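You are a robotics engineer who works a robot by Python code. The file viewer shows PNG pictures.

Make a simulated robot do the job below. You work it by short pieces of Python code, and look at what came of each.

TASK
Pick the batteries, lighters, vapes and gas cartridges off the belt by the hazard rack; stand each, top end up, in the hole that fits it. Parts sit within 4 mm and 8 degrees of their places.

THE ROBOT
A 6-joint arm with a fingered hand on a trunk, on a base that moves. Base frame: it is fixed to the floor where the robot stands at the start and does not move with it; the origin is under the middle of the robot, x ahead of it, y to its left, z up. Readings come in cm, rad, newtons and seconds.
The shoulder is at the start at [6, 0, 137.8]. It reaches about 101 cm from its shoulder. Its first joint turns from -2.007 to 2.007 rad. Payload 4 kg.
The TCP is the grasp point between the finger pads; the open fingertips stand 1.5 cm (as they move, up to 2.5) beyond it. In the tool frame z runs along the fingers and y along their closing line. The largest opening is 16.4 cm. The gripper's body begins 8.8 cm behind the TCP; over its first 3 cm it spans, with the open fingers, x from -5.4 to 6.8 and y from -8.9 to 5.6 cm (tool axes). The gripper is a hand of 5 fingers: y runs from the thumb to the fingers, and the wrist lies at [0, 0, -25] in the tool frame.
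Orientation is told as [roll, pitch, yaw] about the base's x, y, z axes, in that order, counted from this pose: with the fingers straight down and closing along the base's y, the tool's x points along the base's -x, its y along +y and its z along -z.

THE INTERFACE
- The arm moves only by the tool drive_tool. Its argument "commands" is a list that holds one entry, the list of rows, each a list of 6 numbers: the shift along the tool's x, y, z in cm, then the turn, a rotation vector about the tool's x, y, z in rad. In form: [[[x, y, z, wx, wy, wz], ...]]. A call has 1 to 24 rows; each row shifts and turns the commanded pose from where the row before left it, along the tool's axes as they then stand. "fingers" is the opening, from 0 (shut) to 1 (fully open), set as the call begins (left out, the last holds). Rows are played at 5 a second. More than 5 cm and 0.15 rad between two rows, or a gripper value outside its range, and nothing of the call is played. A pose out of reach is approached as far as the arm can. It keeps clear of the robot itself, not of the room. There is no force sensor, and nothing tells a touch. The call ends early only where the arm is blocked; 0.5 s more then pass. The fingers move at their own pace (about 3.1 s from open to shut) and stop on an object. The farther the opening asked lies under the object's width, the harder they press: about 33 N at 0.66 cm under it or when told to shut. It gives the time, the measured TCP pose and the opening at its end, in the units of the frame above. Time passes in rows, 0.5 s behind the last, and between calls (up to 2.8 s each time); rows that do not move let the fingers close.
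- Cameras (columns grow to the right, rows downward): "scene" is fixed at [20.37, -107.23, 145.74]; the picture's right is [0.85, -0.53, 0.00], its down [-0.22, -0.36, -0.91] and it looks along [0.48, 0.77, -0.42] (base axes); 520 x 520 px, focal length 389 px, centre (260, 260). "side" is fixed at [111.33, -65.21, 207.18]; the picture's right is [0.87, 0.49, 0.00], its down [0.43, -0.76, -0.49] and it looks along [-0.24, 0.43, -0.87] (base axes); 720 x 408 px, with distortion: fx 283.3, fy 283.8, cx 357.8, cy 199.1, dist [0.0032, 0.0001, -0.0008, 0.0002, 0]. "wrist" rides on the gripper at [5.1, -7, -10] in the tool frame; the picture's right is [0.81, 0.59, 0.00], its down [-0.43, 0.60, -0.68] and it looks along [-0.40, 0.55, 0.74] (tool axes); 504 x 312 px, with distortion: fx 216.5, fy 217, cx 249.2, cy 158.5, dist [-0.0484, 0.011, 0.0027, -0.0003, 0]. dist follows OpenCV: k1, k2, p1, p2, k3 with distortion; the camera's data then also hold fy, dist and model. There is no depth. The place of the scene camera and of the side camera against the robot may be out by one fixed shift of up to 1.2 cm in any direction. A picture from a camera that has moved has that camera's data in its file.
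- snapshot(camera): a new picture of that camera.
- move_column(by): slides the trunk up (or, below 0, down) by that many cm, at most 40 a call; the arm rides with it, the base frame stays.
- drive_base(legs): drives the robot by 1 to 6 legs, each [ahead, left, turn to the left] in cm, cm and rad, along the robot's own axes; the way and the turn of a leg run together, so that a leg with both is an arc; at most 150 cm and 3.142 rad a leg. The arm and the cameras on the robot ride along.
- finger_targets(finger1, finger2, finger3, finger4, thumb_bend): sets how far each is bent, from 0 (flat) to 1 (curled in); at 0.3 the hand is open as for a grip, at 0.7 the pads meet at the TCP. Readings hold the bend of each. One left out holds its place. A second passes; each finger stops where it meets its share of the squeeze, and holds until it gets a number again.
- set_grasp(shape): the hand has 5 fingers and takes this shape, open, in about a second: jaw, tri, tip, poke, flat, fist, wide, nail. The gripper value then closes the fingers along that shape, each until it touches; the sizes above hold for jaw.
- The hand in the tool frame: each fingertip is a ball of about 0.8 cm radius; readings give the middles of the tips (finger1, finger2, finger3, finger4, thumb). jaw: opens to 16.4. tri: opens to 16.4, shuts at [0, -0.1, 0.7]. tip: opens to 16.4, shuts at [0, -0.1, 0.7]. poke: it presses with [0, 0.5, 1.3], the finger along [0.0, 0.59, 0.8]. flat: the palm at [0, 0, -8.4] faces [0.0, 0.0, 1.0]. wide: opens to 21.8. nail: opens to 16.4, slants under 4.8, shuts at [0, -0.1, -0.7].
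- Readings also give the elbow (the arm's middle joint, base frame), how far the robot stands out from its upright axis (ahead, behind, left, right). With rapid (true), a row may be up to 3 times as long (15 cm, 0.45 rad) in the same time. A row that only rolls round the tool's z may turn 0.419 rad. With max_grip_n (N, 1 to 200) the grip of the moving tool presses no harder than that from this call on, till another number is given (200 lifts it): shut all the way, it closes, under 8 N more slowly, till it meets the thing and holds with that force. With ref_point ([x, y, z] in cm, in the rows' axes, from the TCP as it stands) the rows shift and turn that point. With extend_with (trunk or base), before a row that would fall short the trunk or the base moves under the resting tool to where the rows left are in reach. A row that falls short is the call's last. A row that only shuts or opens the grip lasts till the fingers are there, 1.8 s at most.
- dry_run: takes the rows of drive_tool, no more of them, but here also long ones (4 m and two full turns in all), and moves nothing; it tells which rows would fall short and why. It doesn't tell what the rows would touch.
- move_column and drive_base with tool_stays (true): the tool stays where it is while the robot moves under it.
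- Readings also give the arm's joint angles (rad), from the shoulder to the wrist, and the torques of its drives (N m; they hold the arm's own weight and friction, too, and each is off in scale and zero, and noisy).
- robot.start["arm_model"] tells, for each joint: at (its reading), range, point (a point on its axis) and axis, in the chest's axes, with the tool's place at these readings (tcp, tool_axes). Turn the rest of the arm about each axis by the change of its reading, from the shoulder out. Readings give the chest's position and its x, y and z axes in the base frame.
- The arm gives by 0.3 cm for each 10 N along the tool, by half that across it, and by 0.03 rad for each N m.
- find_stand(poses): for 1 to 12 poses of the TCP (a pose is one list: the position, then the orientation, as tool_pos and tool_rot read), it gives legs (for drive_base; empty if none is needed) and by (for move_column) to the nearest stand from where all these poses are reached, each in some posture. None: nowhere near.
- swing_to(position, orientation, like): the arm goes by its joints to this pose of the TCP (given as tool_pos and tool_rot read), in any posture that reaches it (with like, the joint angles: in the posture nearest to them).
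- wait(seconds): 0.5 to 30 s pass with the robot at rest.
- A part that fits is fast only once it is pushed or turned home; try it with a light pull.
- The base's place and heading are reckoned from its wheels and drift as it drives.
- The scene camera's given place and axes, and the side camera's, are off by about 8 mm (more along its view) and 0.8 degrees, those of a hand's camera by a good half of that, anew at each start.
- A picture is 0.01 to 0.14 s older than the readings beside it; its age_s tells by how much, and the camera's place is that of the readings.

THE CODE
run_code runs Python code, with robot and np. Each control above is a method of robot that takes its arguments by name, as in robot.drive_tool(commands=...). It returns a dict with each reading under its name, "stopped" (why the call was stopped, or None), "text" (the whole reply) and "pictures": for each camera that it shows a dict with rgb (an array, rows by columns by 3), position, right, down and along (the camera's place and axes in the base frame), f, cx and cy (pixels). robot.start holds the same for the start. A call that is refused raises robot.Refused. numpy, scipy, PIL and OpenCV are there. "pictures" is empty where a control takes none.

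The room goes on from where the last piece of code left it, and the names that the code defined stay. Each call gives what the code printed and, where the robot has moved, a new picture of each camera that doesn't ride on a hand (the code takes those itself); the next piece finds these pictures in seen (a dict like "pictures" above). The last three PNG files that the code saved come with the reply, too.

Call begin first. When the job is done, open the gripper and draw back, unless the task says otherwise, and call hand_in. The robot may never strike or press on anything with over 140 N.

Request:
begin()

```text
The code runs in /workdir/runs/start0.
t: 0.0
tool_pos: [44.11, -23.8, 121.92]
tool_rot: [-0.002, 0.002, 0.0]
gripper_width: 16.39
shape: jaw
bend: [0.3, 0.3, 0.3, 0.3, 0.3]
fingertips: [[8.5, -2.76, 0.72], [5.35, 7.27, 0.76], [-5.3, 7.24, 0.71], [-8.45, -2.74, 0.72], [0.07, -8.94, 0.72]]
joint angles: [0.562, 0.239, 0.0, 2.063, 0.0, 0.84, -2.133]
joint torques: [-0.31, -13.96, 0.25, -8.26, 0.06, 0.36, 0.12]
elbow: [16.28, -6.29, 171.0]
trunk travel left (down, up): [-90.6, 8.4]
robot x, y, heading: [0.02, 0.23, 0.002]
stands out: [53.7, 30.8, 30.8, 33.7]
chest position: [0.07, 0.06, 137.82]
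chest axes: [[1.0, 0.0, -0.0009], [0.0, 1.0, -0.0001], [0.0009, 0.0001, 1.0]]
at 0 s; pictures: scene, side
```

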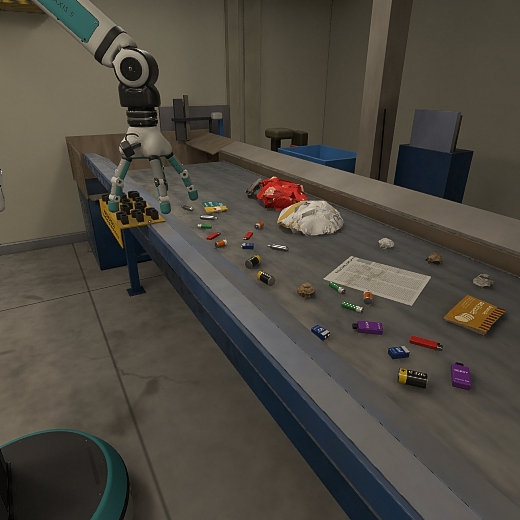

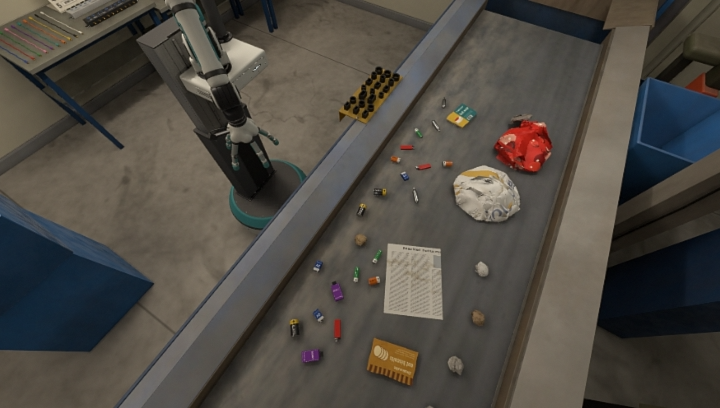

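```python
import time
for k,v in robot.start.items():
    if k!='pictures': print(k, v)
for k,v in robot.start['pictures'].items():
    print(k, {a:(b if a!='rgb' else b.shape) for a,b in v.items()})
from PIL import Image
import cv2
r=robot.snapshot(camera='wrist')
print(r.keys())
for k,v in r['pictures'].items():
    print(k, {a:(b if a!='rgb' else b.shape) for a,b in v.items()})
Image.fromarray(r['pictures']['wrist']['rgb']).resize((1008,624),Image.LANCZOS).save('w.png')
Image.fromarray(robot.start['pictures']['side']['rgb']).crop((260,40,560,400)).resize((1000,1200),Image.LANCZOS).save('s.png')
Image.fromarray(robot.start['pictures']['scene']['rgb']).crop((80,140,520,420)).resize((1540,980),Image.LANCZOS).save('c.png')
```

```text
stopped None
text t: 0.0
tool_pos: [44.11, -23.8, 121.92]
tool_rot: [-0.002, 0.002, 0.0]
gripper_width: 16.39
shape: jaw
bend: [0.3, 0.3, 0.3, 0.3, 0.3]
fingertips: [[8.5, -2.76, 0.72], [5.35, 7.27, 0.76], [-5.3, 7.24, 0.71], [-8.45, -2.74, 0.72], [0.07, -8.94, 0.72]]
joint angles: [0.562, 0.239, 0.0, 2.063, 0.0, 0.84, -2.133]
joint torques: [-0.31, -13.96, 0.25, -8.26, 0.06, 0.36, 0.12]
elbow: [16.28, -6.29, 171.0]
trunk travel left (down, up): [-90.6, 8.4]
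robot x, y, heading: [0.02, 0.23, 0.002]
stands out: [53.7, 30.8, 30.8, 33.7]
chest position: [0.07, 0.06, 137.82]
chest axes: [[1.0, 0.0, -0.0009], [0.0, 1.0, -0.0001], [0.0009, 0.0001, 1.0]]
t 0.0
tool_pos [44.11, -23.8, 121.92]
tool_rot [-0.002, 0.002, 0.0]
gripper_width 16.39
shape jaw
bend [0.3, 0.3, 0.3, 0.3, 0.3]
fingertips [[8.5, -2.76, 0.72], [5.35, 7.27, 0.76], [-5.3, 7.24, 0.71], [-8.45, -2.74, 0.72], [0.07, -8.94, 0.72]]
joint angles [0.562, 0.239, 0.0, 2.063, 0.0, 0.84, -2.133]
joint torques [-0.31, -13.96, 0.25, -8.26, 0.06, 0.36, 0.12]
elbow [16.28, -6.29, 171.0]
trunk travel left (down, up) [-90.6, 8.4]
robot x, y, heading [0.02, 0.23, 0.002]
stands out [53.7, 30.8, 30.8, 33.7]
chest position [0.07, 0.06, 137.82]
chest axes [[1.0, 0.0, -0.0009], [0.0, 1.0, -0.0001], [0.0009, 0.0001, 1.0]]
arm_model {'at': [0.5613, 0.23946, 0.0, 2.06333, -0.00017, 0.83881, -2.13209], 'range': [[-1.95477, 1.95477], [-0.31416, 2.70526], [0.0, 0.0], [0.03491, 2.56563], [-2.86234, 2.86234], [-1.41372, 1.41372], [-3.00197, 3.00197]], 'point': [[5.88, -0.01, -9.96], [5.87, -0.01, 0.04], [7.99, -1.34, 10.32], [16.13, -6.48, 33.39], [26.48, -12.98, 27.66], [43.81, -23.87, 9.3], [43.81, -23.87, 2.3]], 'axis': [[0.0009, 0.0001, -1.0], [0.5323, 0.8465, 0.0005], [0.0, 0.0, 0.0], [0.5323, 0.8465, 0.0005], [0.6303, -0.3959, -0.6678], [0.5322, 0.8466, 0.0004], [0.0009, -0.0001, -1.0]], 'slides': [False, False, False, False, False, False, False], 'tcp': [43.83, -23.87, -15.7], 'tool_axes': [[-1.0, 0.0, -0.0009], [0.0, 1.0, -0.0001], [0.0009, -0.0001, -1.0]]}
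scene {'position': array([  20.37, -107.23,  145.74]), 'right': array([ 0.8495, -0.5276,  0.    ]), 'down': array([-0.222 , -0.3574, -0.9072]), 'along': array([ 0.4787,  0.7707, -0.4207]), 'f': 388.8, 'cx': 260.0, 'cy': 260.0, 'age_s': 0.04, 'rgb': (520, 520, 3)}
wrist {'position': array([ 38.96, -30.8 , 132.01]), 'right': array([-8.086e-01,  5.883e-01,  6.000e-04]), 'down': array([0.4338, 0.5956, 0.6761]), 'along': array([ 0.3974,  0.5469, -0.7369]), 'f': 216.5, 'cx': 249.2, 'cy': 158.5, 'fy': 217.0, 'dist': array([-0.0484,  0.011 ,  0.0027, -0.0003,  0.    ]), 'model': 'radial', 'age_s': 0.054, 'rgb': (312, 504, 3)}
side {'position': array([111.33, -65.21, 207.18]), 'right': array([0.8711, 0.4911, 0.    ]), 'down': array([ 0.4274, -0.7581, -0.4925]), 'along': array([-0.2419,  0.4291, -0.8703]), 'f': 283.3, 'cx': 357.8, 'cy': 199.1, 'fy': 283.8, 'dist': array([ 0.0032,  0.0001, -0.0008,  0.0002,  0.    ]), 'model': 'radial', 'age_s': 0.045, 'rgb': (408, 720, 3)}
dict_keys(['stopped', 'text', 'taken', 'pictures'])
wrist {'position': array([ 38.96, -30.8 , 132.01]), 'right': array([-8.086e-01,  5.883e-01,  6.000e-04]), 'down': array([0.4338, 0.5956, 0.6761]), 'along': array([ 0.3974,  0.5469, -0.7369]), 'f': 216.5, 'cx': 249.2, 'cy': 158.5, 'fy': 217.0, 'dist': array([-0.0484,  0.011 ,  0.0027, -0.0003,  0.    ]), 'model': 'radial', 'age_s': 0.054, 'rgb': (312, 504, 3)}
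at 0 s; pictures: w.png, s.png, c.png
```

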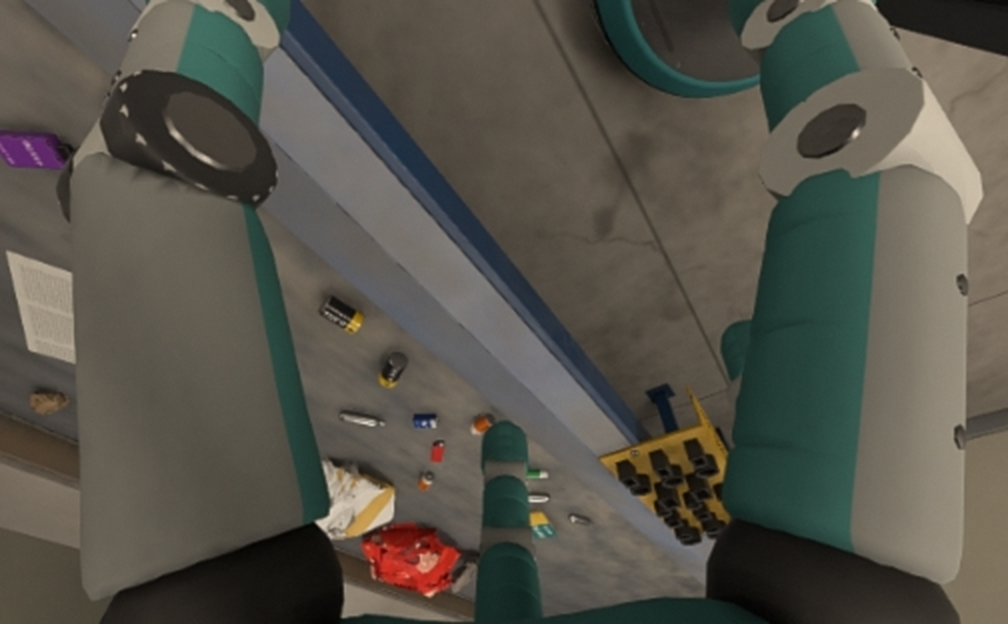

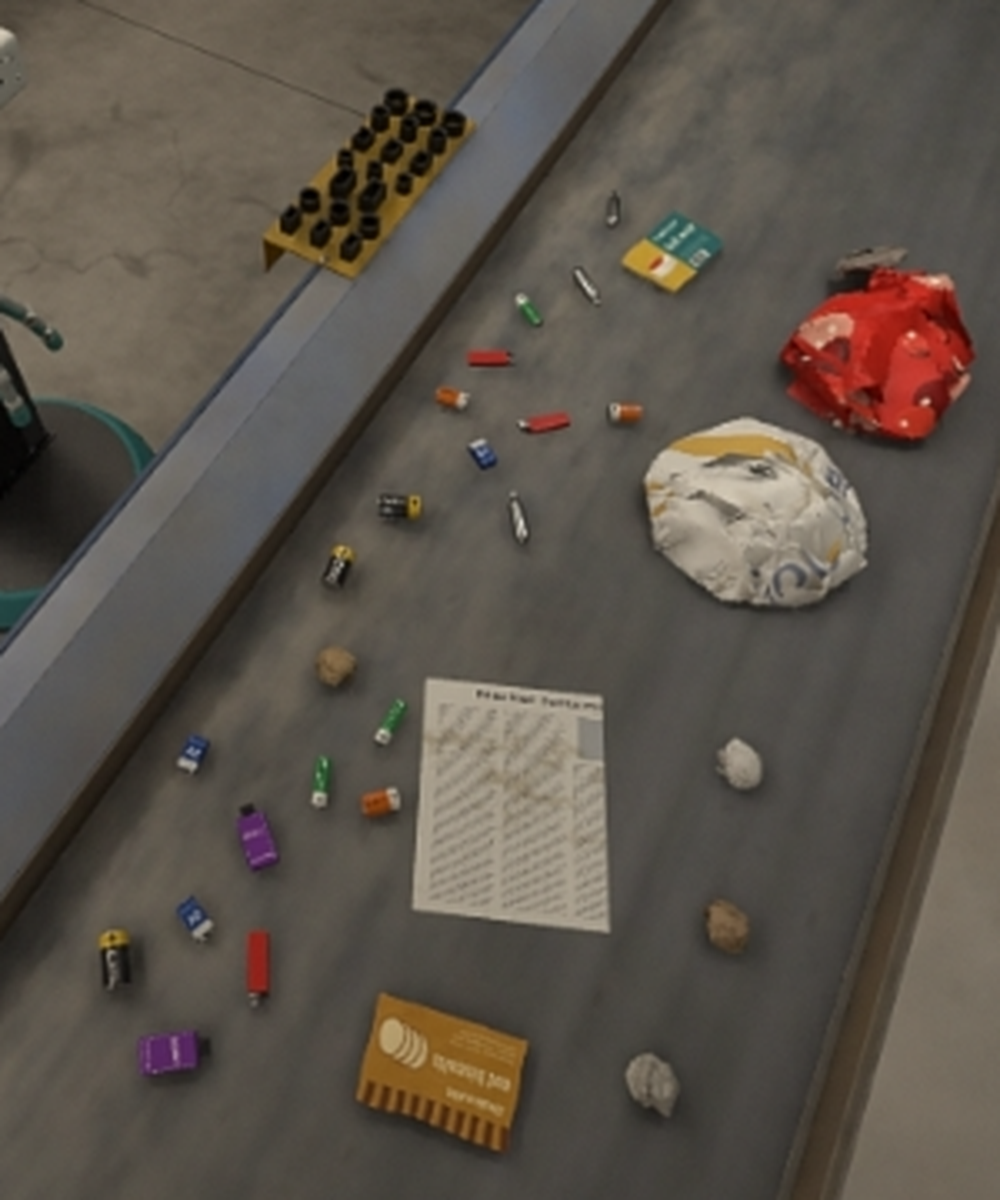

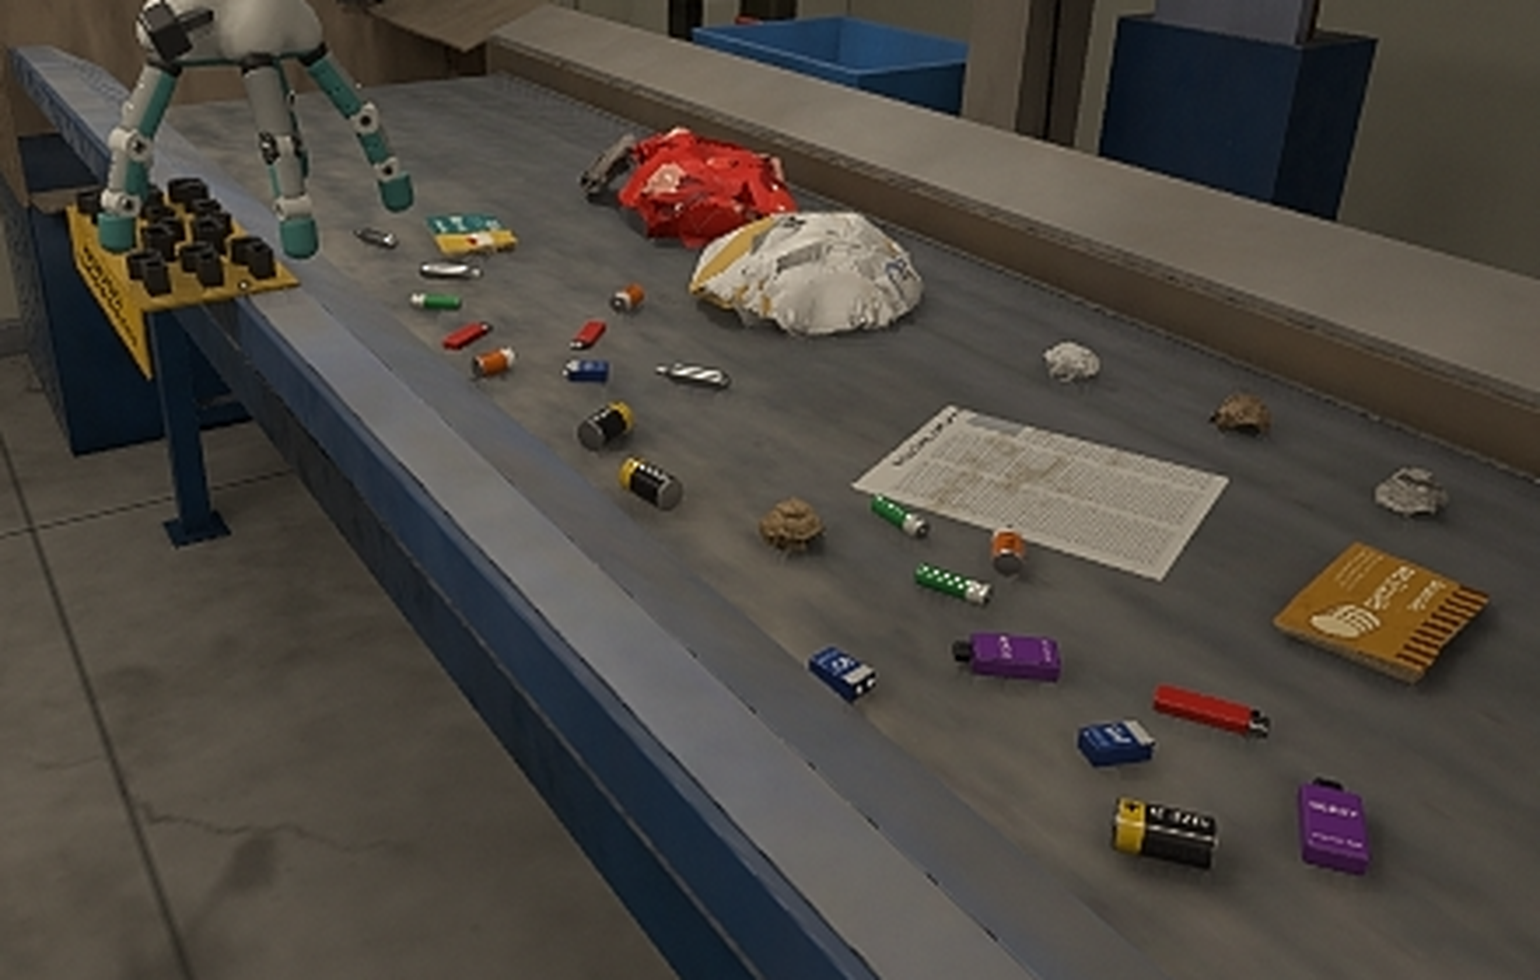

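```python
import numpy as np, cv2, pickle, os
from PIL import Image, ImageDraw
from scipy.spatial.transform import Rotation as Rot
np.set_printoptions(precision=3, suppress=True, linewidth=160)
def camK(c):
    K=np.array([[c['f'],0,c['cx']],[0,c.get('fy',c['f']),c['cy']],[0,0,1.]])
    d=np.array(c.get('dist',np.zeros(5)),float)
    return K,d
def camR(c): return np.array([c['right'],c['down'],c['along']],float).T
def ray(c,uv):
    K,d=camK(c)
    n=cv2.undistortPoints(np.array(uv,float).reshape(-1,1,2),K,d).reshape(-1,2)
    v=np.c_[n,np.ones(len(n))]@camR(c).T
    v/=np.linalg.norm(v,axis=1)[:,None]
    return v[0] if np.ndim(uv)==1 else v
def proj(c,P):
    K,d=camK(c)
    Q=(np.array(P,float).reshape(-1,3)-c['position'])@camR(c)
    uv,_=cv2.projectPoints(Q,np.zeros(3),np.zeros(3),K,d)
    uv=uv.reshape(-1,2)
    return uv[0] if np.ndim(P)==1 else uv
def onz(c,uv,z):
    v=ray(c,uv); p=np.array(c['position'],float)
    if v.ndim==1: return p+v*(z-p[2])/v[2]
    return p+v*((z-p[2])/v[:,2])[:,None]
def tri(obs):
    A=np.zeros((3,3));b=np.zeros(3)
    for c,uv in obs:
        v=ray(c,uv);M=np.eye(3)-np.outer(v,v);A+=M;b+=M@c['position']
    P=np.linalg.solve(A,b)
    return P,[np.linalg.norm(proj(c,P)-uv) for c,uv in obs]
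S0=robot.start['pictures']['side'];C0=robot.start['pictures']['scene'];W0=r['pictures']['wrist']
sS=lambda u,v:(260+u*0.3-0.5,40+v*0.3-0.5)
sC=lambda u,v:(80+u/3.5-0.5,140+v/3.5-0.5)
pts={'gas1':((613,208),(376,238)),'gas2':((586,284),(450,270)),'grn1':((528,309),(436,301)),'lig1':((490,358),(467,335)),'C1':((451,398),(492,362)),'lig2':((544,423),(589,334)),'C2':((626,412),(627,297)),
'9V1':((482,454),(587,371)),'gas3':((517,517),(693,375)),'D1':((399,506),(606,425)),'D2':((338,567),(650,482)),'grn2':((391,721),(900,515)),'grn3':((321,781),(953,584)),'C3':((380,802),(1008,551)),'9V2':((193,754),(842,673)),
'vap1':((257,838),(1008,656)),'9V3':((196,919),(1116,743)),'lig3':((258,968),(1212,710)),'D3':((115,960),(1165,832)),'vap2':((173,1052),(1333,825)),
'paper1':((427,679),(851,486)),'paper2':((603,696),(951,405)),'paper3':((610,932),(1229,479)),'paper4':((413,909),(1162,580)),
'rackc1':((355,277),(299,285)),'rackc2':((263,238),(143,310)),'hole_a':((351,243),(256,245)),'hole_c':((290,215),(148,262))}
rough={}
for k,(a,b) in pts.items():
    P,e=tri([(S0,sS(*a)),(C0,sC(*b))]);rough[k]=P;print(k,P,np.round(e,1))
r=robot.wait(seconds=3)
s1=robot.snapshot(camera='side')['pictures']['side']
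print(np.abs(s1['rgb'].astype(int)-S0['rgb']).mean())
```

```text
gas1 [90.275 78.19  86.094] [1.2 1.4]
gas2 [92.978 58.167 86.32 ] [1.3 1.5]
grn1 [86.468 48.406 85.994] [1.2 1.5]
lig1 [85.091 36.083 85.522] [1.  1.3]
C1 [83.146 25.145 86.132] [0.9 1.1]
lig2 [97.944 28.354 85.51 ] [0.9 1.1]
C2 [108.45   36.467  85.855] [0.8 1. ]
9V1 [91.85  18.252 85.497] [0.8 1. ]
gas3 [101.172  10.359  85.743] [0.8 1.1]
D1 [85.202  3.007 86.378] [1.  1.4]
D2 [ 82.183 -10.314  86.37 ] [0.9 1.3]
grn2 [ 99.215 -26.482  85.355] [0.8 1.2]
grn3 [ 94.967 -37.896  85.253] [0.6 1. ]
C3 [102.843 -36.528  85.334] [0.6 0.9]
9V2 [ 78.655 -43.052  85.416] [0.5 1. ]
vap1 [ 91.372 -47.871  85.067] [0.2 0.4]
9V3 [ 89.908 -59.549  85.123] [0.2 0.4]
lig3 [ 99.205 -60.459  84.859] [0.2 0.4]
D3 [ 84.275 -68.     86.142] [0.2 0.4]
vap2 [ 95.328 -72.558  84.966] [0.1 0.3]
paper1 [100.575 -18.287  84.278] [0.4 0.6]
paper2 [122.625  -8.866  84.211] [0.9 1.1]
paper3 [134.222 -36.157  83.682] [0.5 0.6]
paper4 [112.258 -45.619  84.021] [0.5 0.7]
rackc1 [62.845 29.943 97.983] [1.4 1.9]
rackc2 [46.36  29.598 98.506] [1.5 2.3]
hole_a [ 60.068  33.181 101.689] [0.3 0.4]
hole_c [ 48.79   33.78  101.637] [0.5 0.7]
0.8191800562817719
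at 3 s; pictures: scene, side
```

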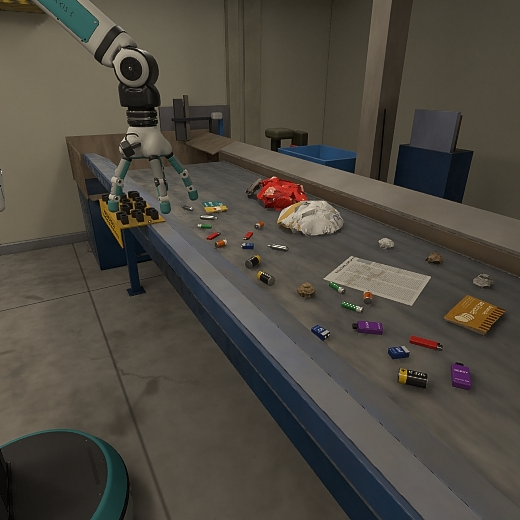

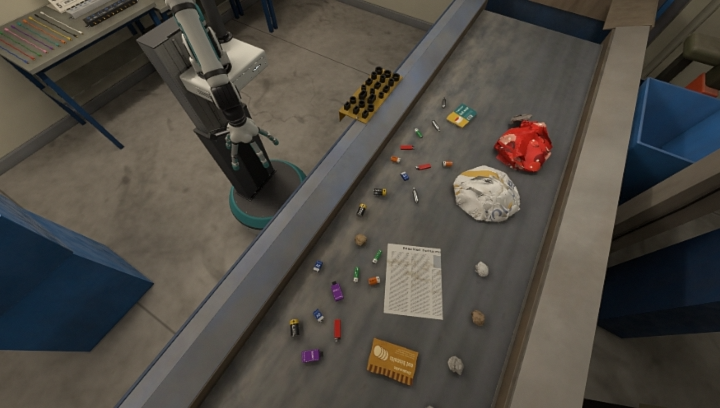

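```python
R0=np.diag([-1.,1,-1])
def rpy2R(r): return Rot.from_euler('xyz',r).as_matrix()@R0
def R2rpy(R): return Rot.from_matrix(R@R0).as_euler('xyz')
last=r
def snap(cam='wrist'):
    return robot.snapshot(camera=cam)['pictures'][cam]
def still(n=1,**kw):
    global last
    last=robot.drive_tool(commands=[[[0]*6]*n],**kw); return last
def tile(ims,nc):
    h=max(i.shape[0] for i in ims);w=max(i.shape[1] for i in ims)
    nr=(len(ims)+nc-1)//nc
    o=np.zeros((nr*h,nc*w,3),np.uint8)
    for k,i in enumerate(ims): o[(k//nc)*h:(k//nc)*h+i.shape[0],(k%nc)*w:(k%nc)*w+i.shape[1]]=i
    return o
def up(im,s): return cv2.resize(im,None,fx=s,fy=s,interpolation=cv2.INTER_CUBIC)
def save(n,im): Image.fromarray(im).save(n)
ws=[];cs=[]
for sh in ['jaw','tri','tip','nail']:
    r=robot.set_grasp(shape=sh)
    print(sh,'open',r['gripper_width'],r['bend'],r['fingertips'])
    for f in [1,0.25,0.0]:
        r=still(12,fingers=f)
        print(sh,f,r['t'],r['gripper_width'],r['bend'],r['fingertips'],list(r['pictures'].keys()))
        ws.append(snap()['rgb']);cs.append(up(snap('scene')['rgb'][100:240,80:220],3))
save('w.png',tile(ws,3));save('c.png',tile(cs,3))
```

```text
jaw open 16.39 [0.3, 0.3, 0.3, 0.3, 0.3] [[8.5, -2.76, 0.72], [5.35, 7.27, 0.76], [-5.3, 7.24, 0.71], [-8.45, -2.74, 0.72], [0.07, -8.94, 0.72]]
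jaw 1 7.0 16.39 [0.3, 0.3, 0.3, 0.3, 0.3] [[8.5, -2.76, 0.72], [5.35, 7.27, 0.76], [-5.3, 7.24, 0.71], [-8.45, -2.74, 0.72], [0.07, -8.94, 0.72]] []
jaw 0.25 11.8 4.08 [0.6, 0.6, 0.6, 0.6, 0.6] [[2.66, -0.85, 0.7], [1.57, 2.3, 0.57], [-1.58, 2.29, 0.6], [-2.66, -0.87, 0.69], [0.0, -2.84, 0.55]] []
jaw 0.0 15.6 0.01 [0.67, 0.69, 0.69, 0.67, 0.7] [[0.69, -0.19, 0.95], [0.47, 0.72, 0.78], [-0.41, 0.71, 0.84], [-0.62, -0.14, 1.03], [-0.01, -0.78, 0.77]] []
tri open 15.7 [0.14, 0.34, 0.34, 0.14, 0.32] [[10.27, -3.41, -0.31], [4.66, 6.52, 1.04], [-4.84, 6.64, 0.93], [-10.23, -3.28, -0.27], [0.04, -8.45, 0.92]]
tri 1 19.2 16.39 [0.0, 0.3, 0.3, 0.0, 0.3] [[11.25, -3.71, -1.14], [5.3, 7.35, 0.62], [-5.36, 7.31, 0.68], [-11.18, -3.65, -1.05], [0.0, -9.0, 0.69]] []
tri 0.25 24.0 4.05 [0.0, 0.6, 0.6, 0.0, 0.6] [[11.25, -3.71, -1.14], [1.56, 2.32, 0.71], [-1.59, 2.27, 0.58], [-11.07, -3.61, -1.01], [-0.01, -2.8, 0.59]] []
tri 0.0 27.9 0.01 [0.27, 0.67, 0.69, 0.27, 0.7] [[8.96, -2.81, 0.44], [0.62, 0.17, 0.92], [-0.54, 0.3, 0.75], [-9.03, -2.89, 0.51], [-0.04, -0.43, 0.47]] []
tip open 15.44 [0.0, 0.34, 0.32, 0.09, 0.33] [[11.32, -3.73, -0.98], [4.88, 6.59, 1.04], [-4.92, 6.9, 0.79], [-10.98, -3.61, -0.8], [0.05, -8.5, 0.78]]
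tip 1 31.6 16.37 [0.0, 0.3, 0.3, 0.0, 0.3] [[11.12, -3.59, -0.88], [5.27, 7.33, 0.63], [-5.3, 7.27, 0.59], [-11.13, -3.61, -1.1], [-0.01, -9.07, 0.76]] []
tip 0.25 36.4 3.97 [0.0, 0.6, 0.6, 0.0, 0.6] [[11.25, -3.65, -1.0], [1.59, 2.31, 0.71], [-1.63, 2.34, 0.7], [-11.37, -3.6, -1.08], [0.02, -2.8, 0.69]] []
tip 0.0 40.2 0.0 [0.27, 0.67, 0.67, 0.27, 0.7] [[8.96, -2.9, 0.49], [0.59, 0.27, 0.97], [-0.56, 0.28, 0.97], [-8.84, -2.89, 0.55], [0.08, -0.44, 0.54]] []
nail open 15.41 [0.07, 0.32, 0.31, 0.0, 0.32] [[10.93, -3.52, -0.98], [5.15, 6.95, 0.74], [-5.08, 7.13, 0.81], [-11.2, -3.57, -0.93], [-0.04, -8.34, 0.93]]
nail 1 43.8 16.33 [0.0, 0.3, 0.3, 0.0, 0.3] [[11.27, -3.7, -1.02], [5.28, 7.29, 0.66], [-5.33, 7.3, 0.73], [-11.23, -3.78, -1.08], [0.02, -9.02, 0.62]] []
nail 0.25 49.0 4.06 [0.0, 0.65, 0.65, 0.0, 0.54] [[11.27, -3.7, -1.02], [1.65, 2.28, -0.65], [-1.62, 2.32, -0.71], [-11.09, -3.6, -0.91], [-0.01, -2.93, -0.64]] []
nail 0.0 52.8 0.0 [0.27, 0.75, 0.75, 0.17, 0.89] [[8.96, -2.84, 0.5], [0.66, 0.41, -0.77], [-0.51, 0.43, -0.62], [-10.03, -3.2, 0.01], [-0.11, -0.48, -0.76]] []
at 53 s; pictures: scene, side, w.png, c.png
```

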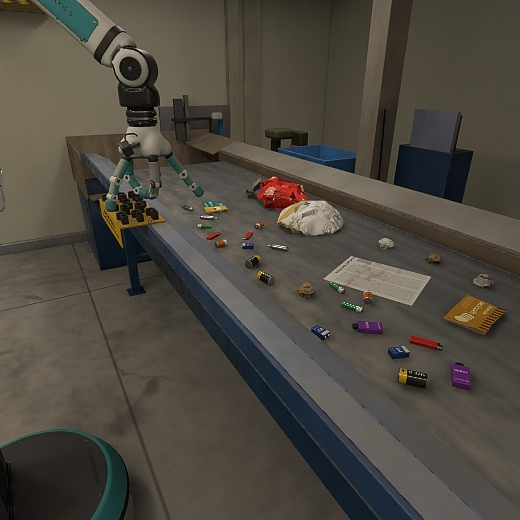

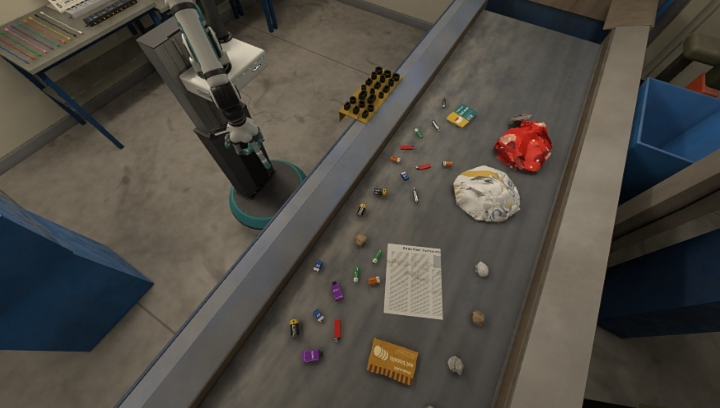

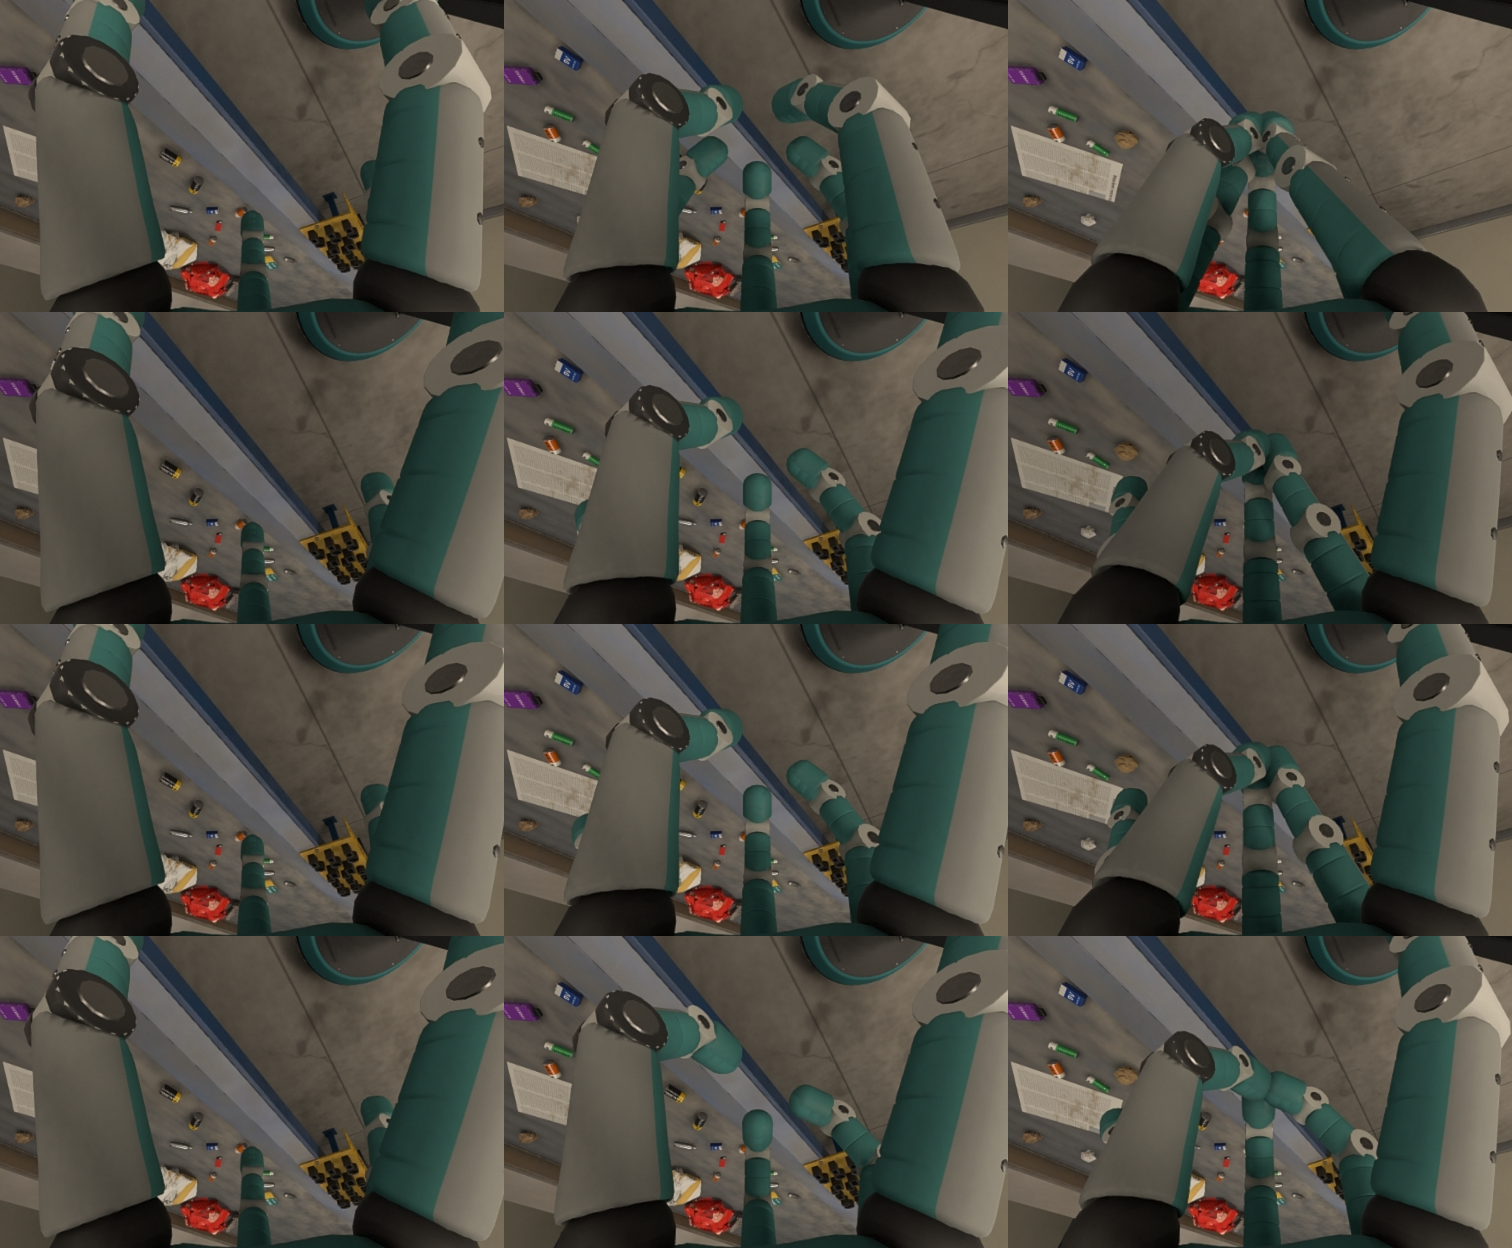

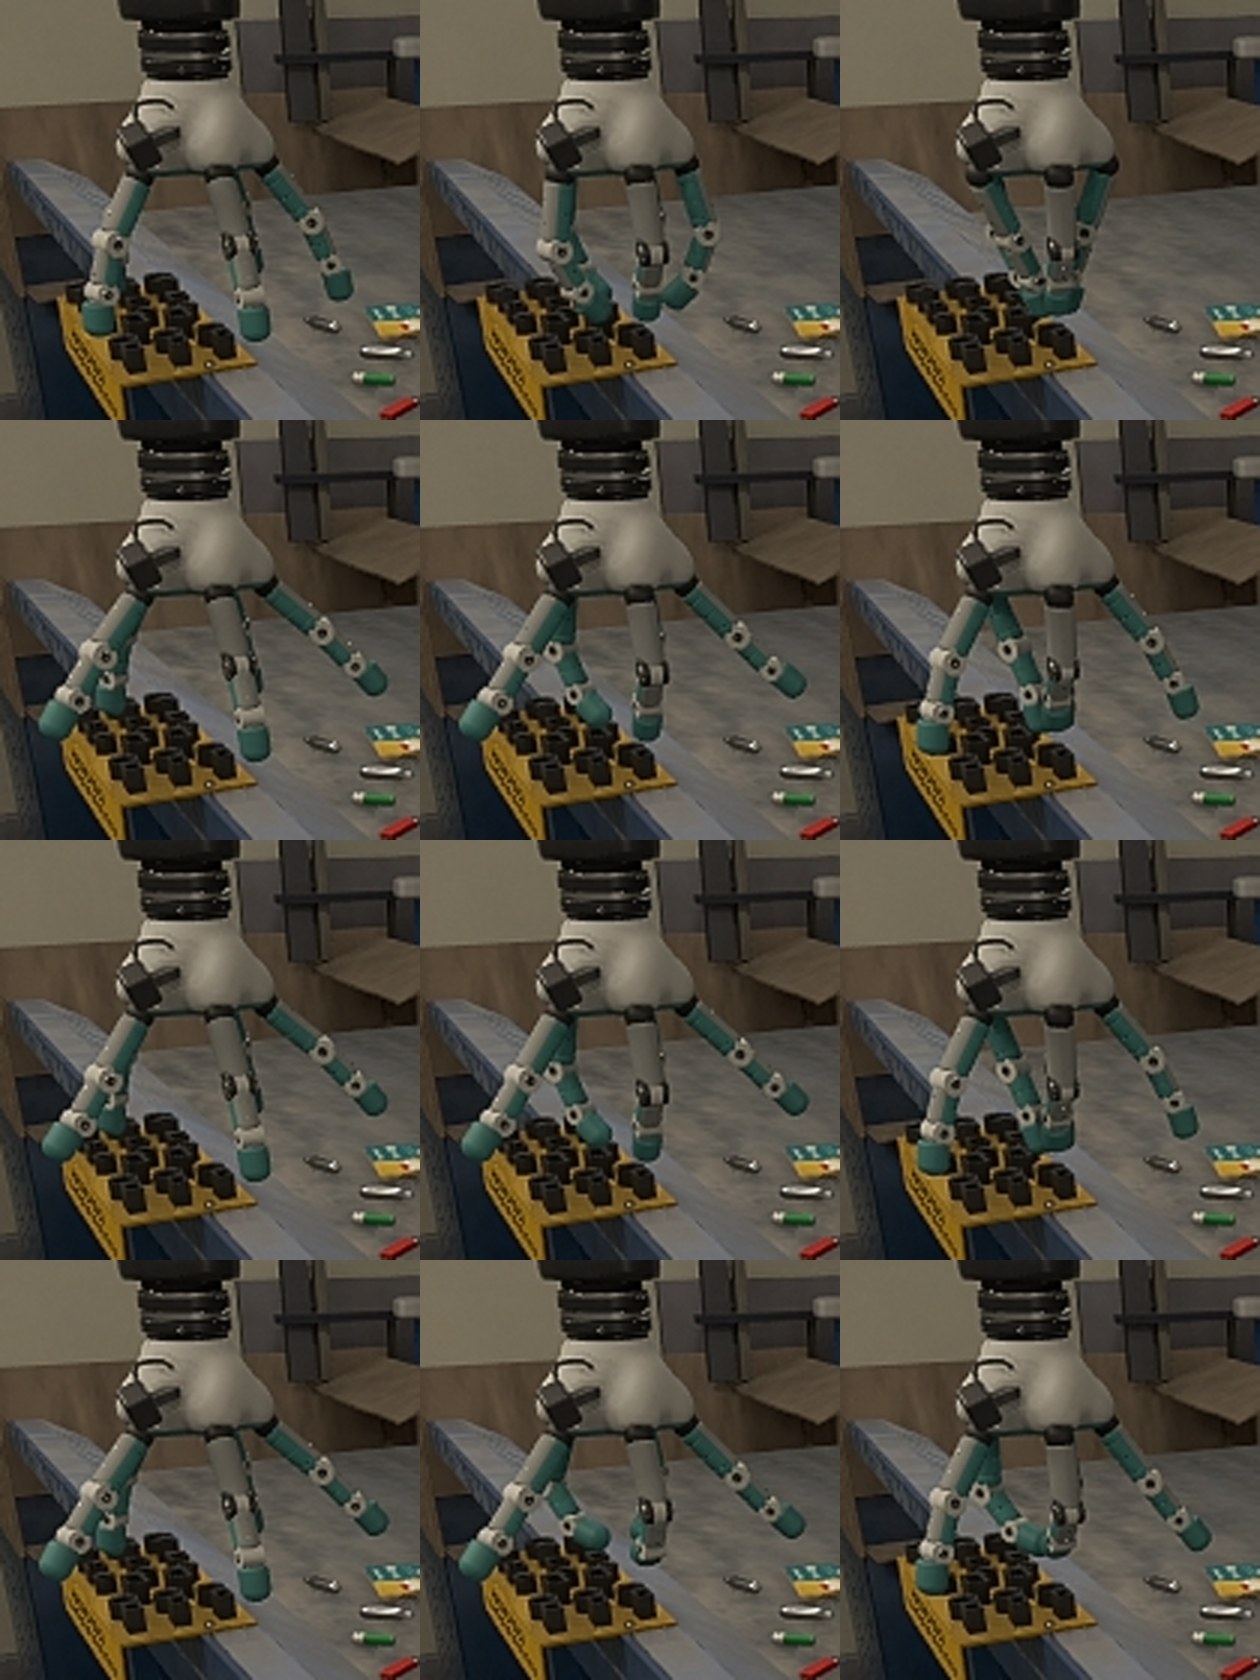

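```python
ws=[];cs=[]
def shot():
    ws.append(snap()['rgb']);cs.append(up(snap('scene')['rgb'][100:240,80:220],3))
for sh in ['flat','fist','poke','wide']:
    r=robot.set_grasp(shape=sh); r=robot.wait(seconds=2)
    print(sh,'open',r['gripper_width'],r['bend'],r['fingertips']);shot()
r=robot.set_grasp(shape='jaw')
r=still(12,fingers=0.3)
for b in [0.0,0.15,0.45,0.6,0.7,0.8,0.9,1.0]:
    r=robot.finger_targets(finger1=b,finger2=0.45,finger3=0.45,finger4=0.3,thumb_bend=0.45);r=robot.wait(seconds=1.5)
    print(b,r['t'],r['gripper_width'],r['bend'],r['fingertips']);shot()
print(r['text'])
save('w.png',tile(ws,3));save('c.png',tile(cs,4))
```

```text
flat open 0.0 [0.58, 0.57, 0.58, 0.6, 0.76] [[2.62, -0.41, 1.53], [1.49, 1.96, 1.62], [-1.15, 2.27, 1.54], [-1.87, -0.05, 1.36], [0.0, 2.62, -0.92]]
fist open 0.0 [0.75, 0.8, 0.83, 0.86, 0.98] [[0.21, 0.57, -0.24], [-0.69, -0.31, -1.11], [-0.82, -1.19, -1.99], [1.66, -1.36, -2.32], [0.0, 1.99, -3.53]]
poke open 0.0 [0.75, 0.75, 0.76, 0.76, 0.84] [[2.57, -0.84, -3.22], [1.53, 2.18, -3.26], [-1.62, 2.17, -3.15], [-2.47, -0.89, -3.28], [0.04, -0.02, 0.62]]
wide open 21.75 [0.0, 0.0, 0.08, 0.0, 0.0] [[11.21, -3.7, -1.13], [7.01, 9.58, -1.18], [-6.79, 9.4, -1.04], [-11.29, -3.67, -1.12], [0.06, -11.71, -1.27]]
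0.0 73.5 9.93 [0.05, 0.45, 0.45, 0.3, 0.45] [[11.17, -3.55, -0.94], [3.45, 4.83, 0.76], [-3.56, 4.72, 0.56], [-8.51, -2.8, 0.67], [0.02, -5.93, 0.58]]
0.15 75.8 9.21 [0.15, 0.45, 0.45, 0.3, 0.45] [[10.31, -3.23, -0.53], [3.45, 4.83, 0.76], [-3.56, 4.72, 0.56], [-8.51, -2.8, 0.67], [0.02, -5.93, 0.58]]
0.45 78.6 5.46 [0.45, 0.45, 0.45, 0.3, 0.44] [[5.73, -1.83, 0.69], [3.45, 4.83, 0.76], [-3.56, 4.72, 0.56], [-8.51, -2.8, 0.67], [0.02, -5.93, 0.58]]
0.6 81.0 4.2 [0.6, 0.45, 0.45, 0.3, 0.45] [[2.68, -0.91, 0.71], [3.45, 4.83, 0.76], [-3.56, 4.72, 0.56], [-8.51, -2.8, 0.67], [0.02, -5.93, 0.58]]
0.7 83.4 4.18 [0.7, 0.45, 0.45, 0.3, 0.45] [[0.83, -0.35, 0.71], [3.45, 4.83, 0.76], [-3.56, 4.72, 0.56], [-8.51, -2.8, 0.67], [0.02, -5.93, 0.58]]
0.8 85.8 4.88 [0.8, 0.45, 0.45, 0.3, 0.45] [[-0.78, 0.18, -0.9], [3.45, 4.83, 0.76], [-3.56, 4.72, 0.56], [-8.51, -2.8, 0.67], [0.02, -5.93, 0.58]]
0.9 88.4 6.02 [0.9, 0.45, 0.45, 0.3, 0.45] [[-1.73, 0.55, -2.73], [3.45, 4.83, 0.76], [-3.56, 4.72, 0.56], [-8.51, -2.8, 0.67], [0.02, -5.93, 0.58]]
1.0 90.9 7.2 [1.0, 0.45, 0.45, 0.3, 0.45] [[-1.93, 0.57, -4.67], [3.45, 4.83, 0.76], [-3.56, 4.72, 0.56], [-8.51, -2.8, 0.67], [0.02, -5.93, 0.58]]
t: 90.9
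tool_pos: [43.9, -23.95, 121.97]
tool_rot: [-0.002, 0.002, 0.0]
gripper_width: 7.2
shape: fingers
bend: [1.0, 0.45, 0.45, 0.3, 0.45]
fingertips: [[-1.93, 0.57, -4.67], [3.45, 4.83, 0.76], [-3.56, 4.72, 0.56], [-8.51, -2.8, 0.67], [0.02, -5.93, 0.58]]
joint angles: [0.562, 0.236, 0.0, 2.066, -0.002, 0.84, -2.133]
joint torques: [-0.12, -13.95, 0.48, -8.37, 0.14, 0.25, 0.18]
elbow: [16.45, -6.21, 171.19]
trunk travel left (down, up): [-90.6, 8.4]
robot x, y, heading: [0.02, 0.23, 0.002]
stands out: [53.5, 30.8, 30.8, 33.5]
chest position: [0.07, 0.06, 137.82]
chest axes: [[1.0, 0.0, -0.0009], [0.0, 1.0, -0.0001], [0.0009, 0.0001, 1.0]]
at 91 s; pictures: scene, side, w.png, c.png
```

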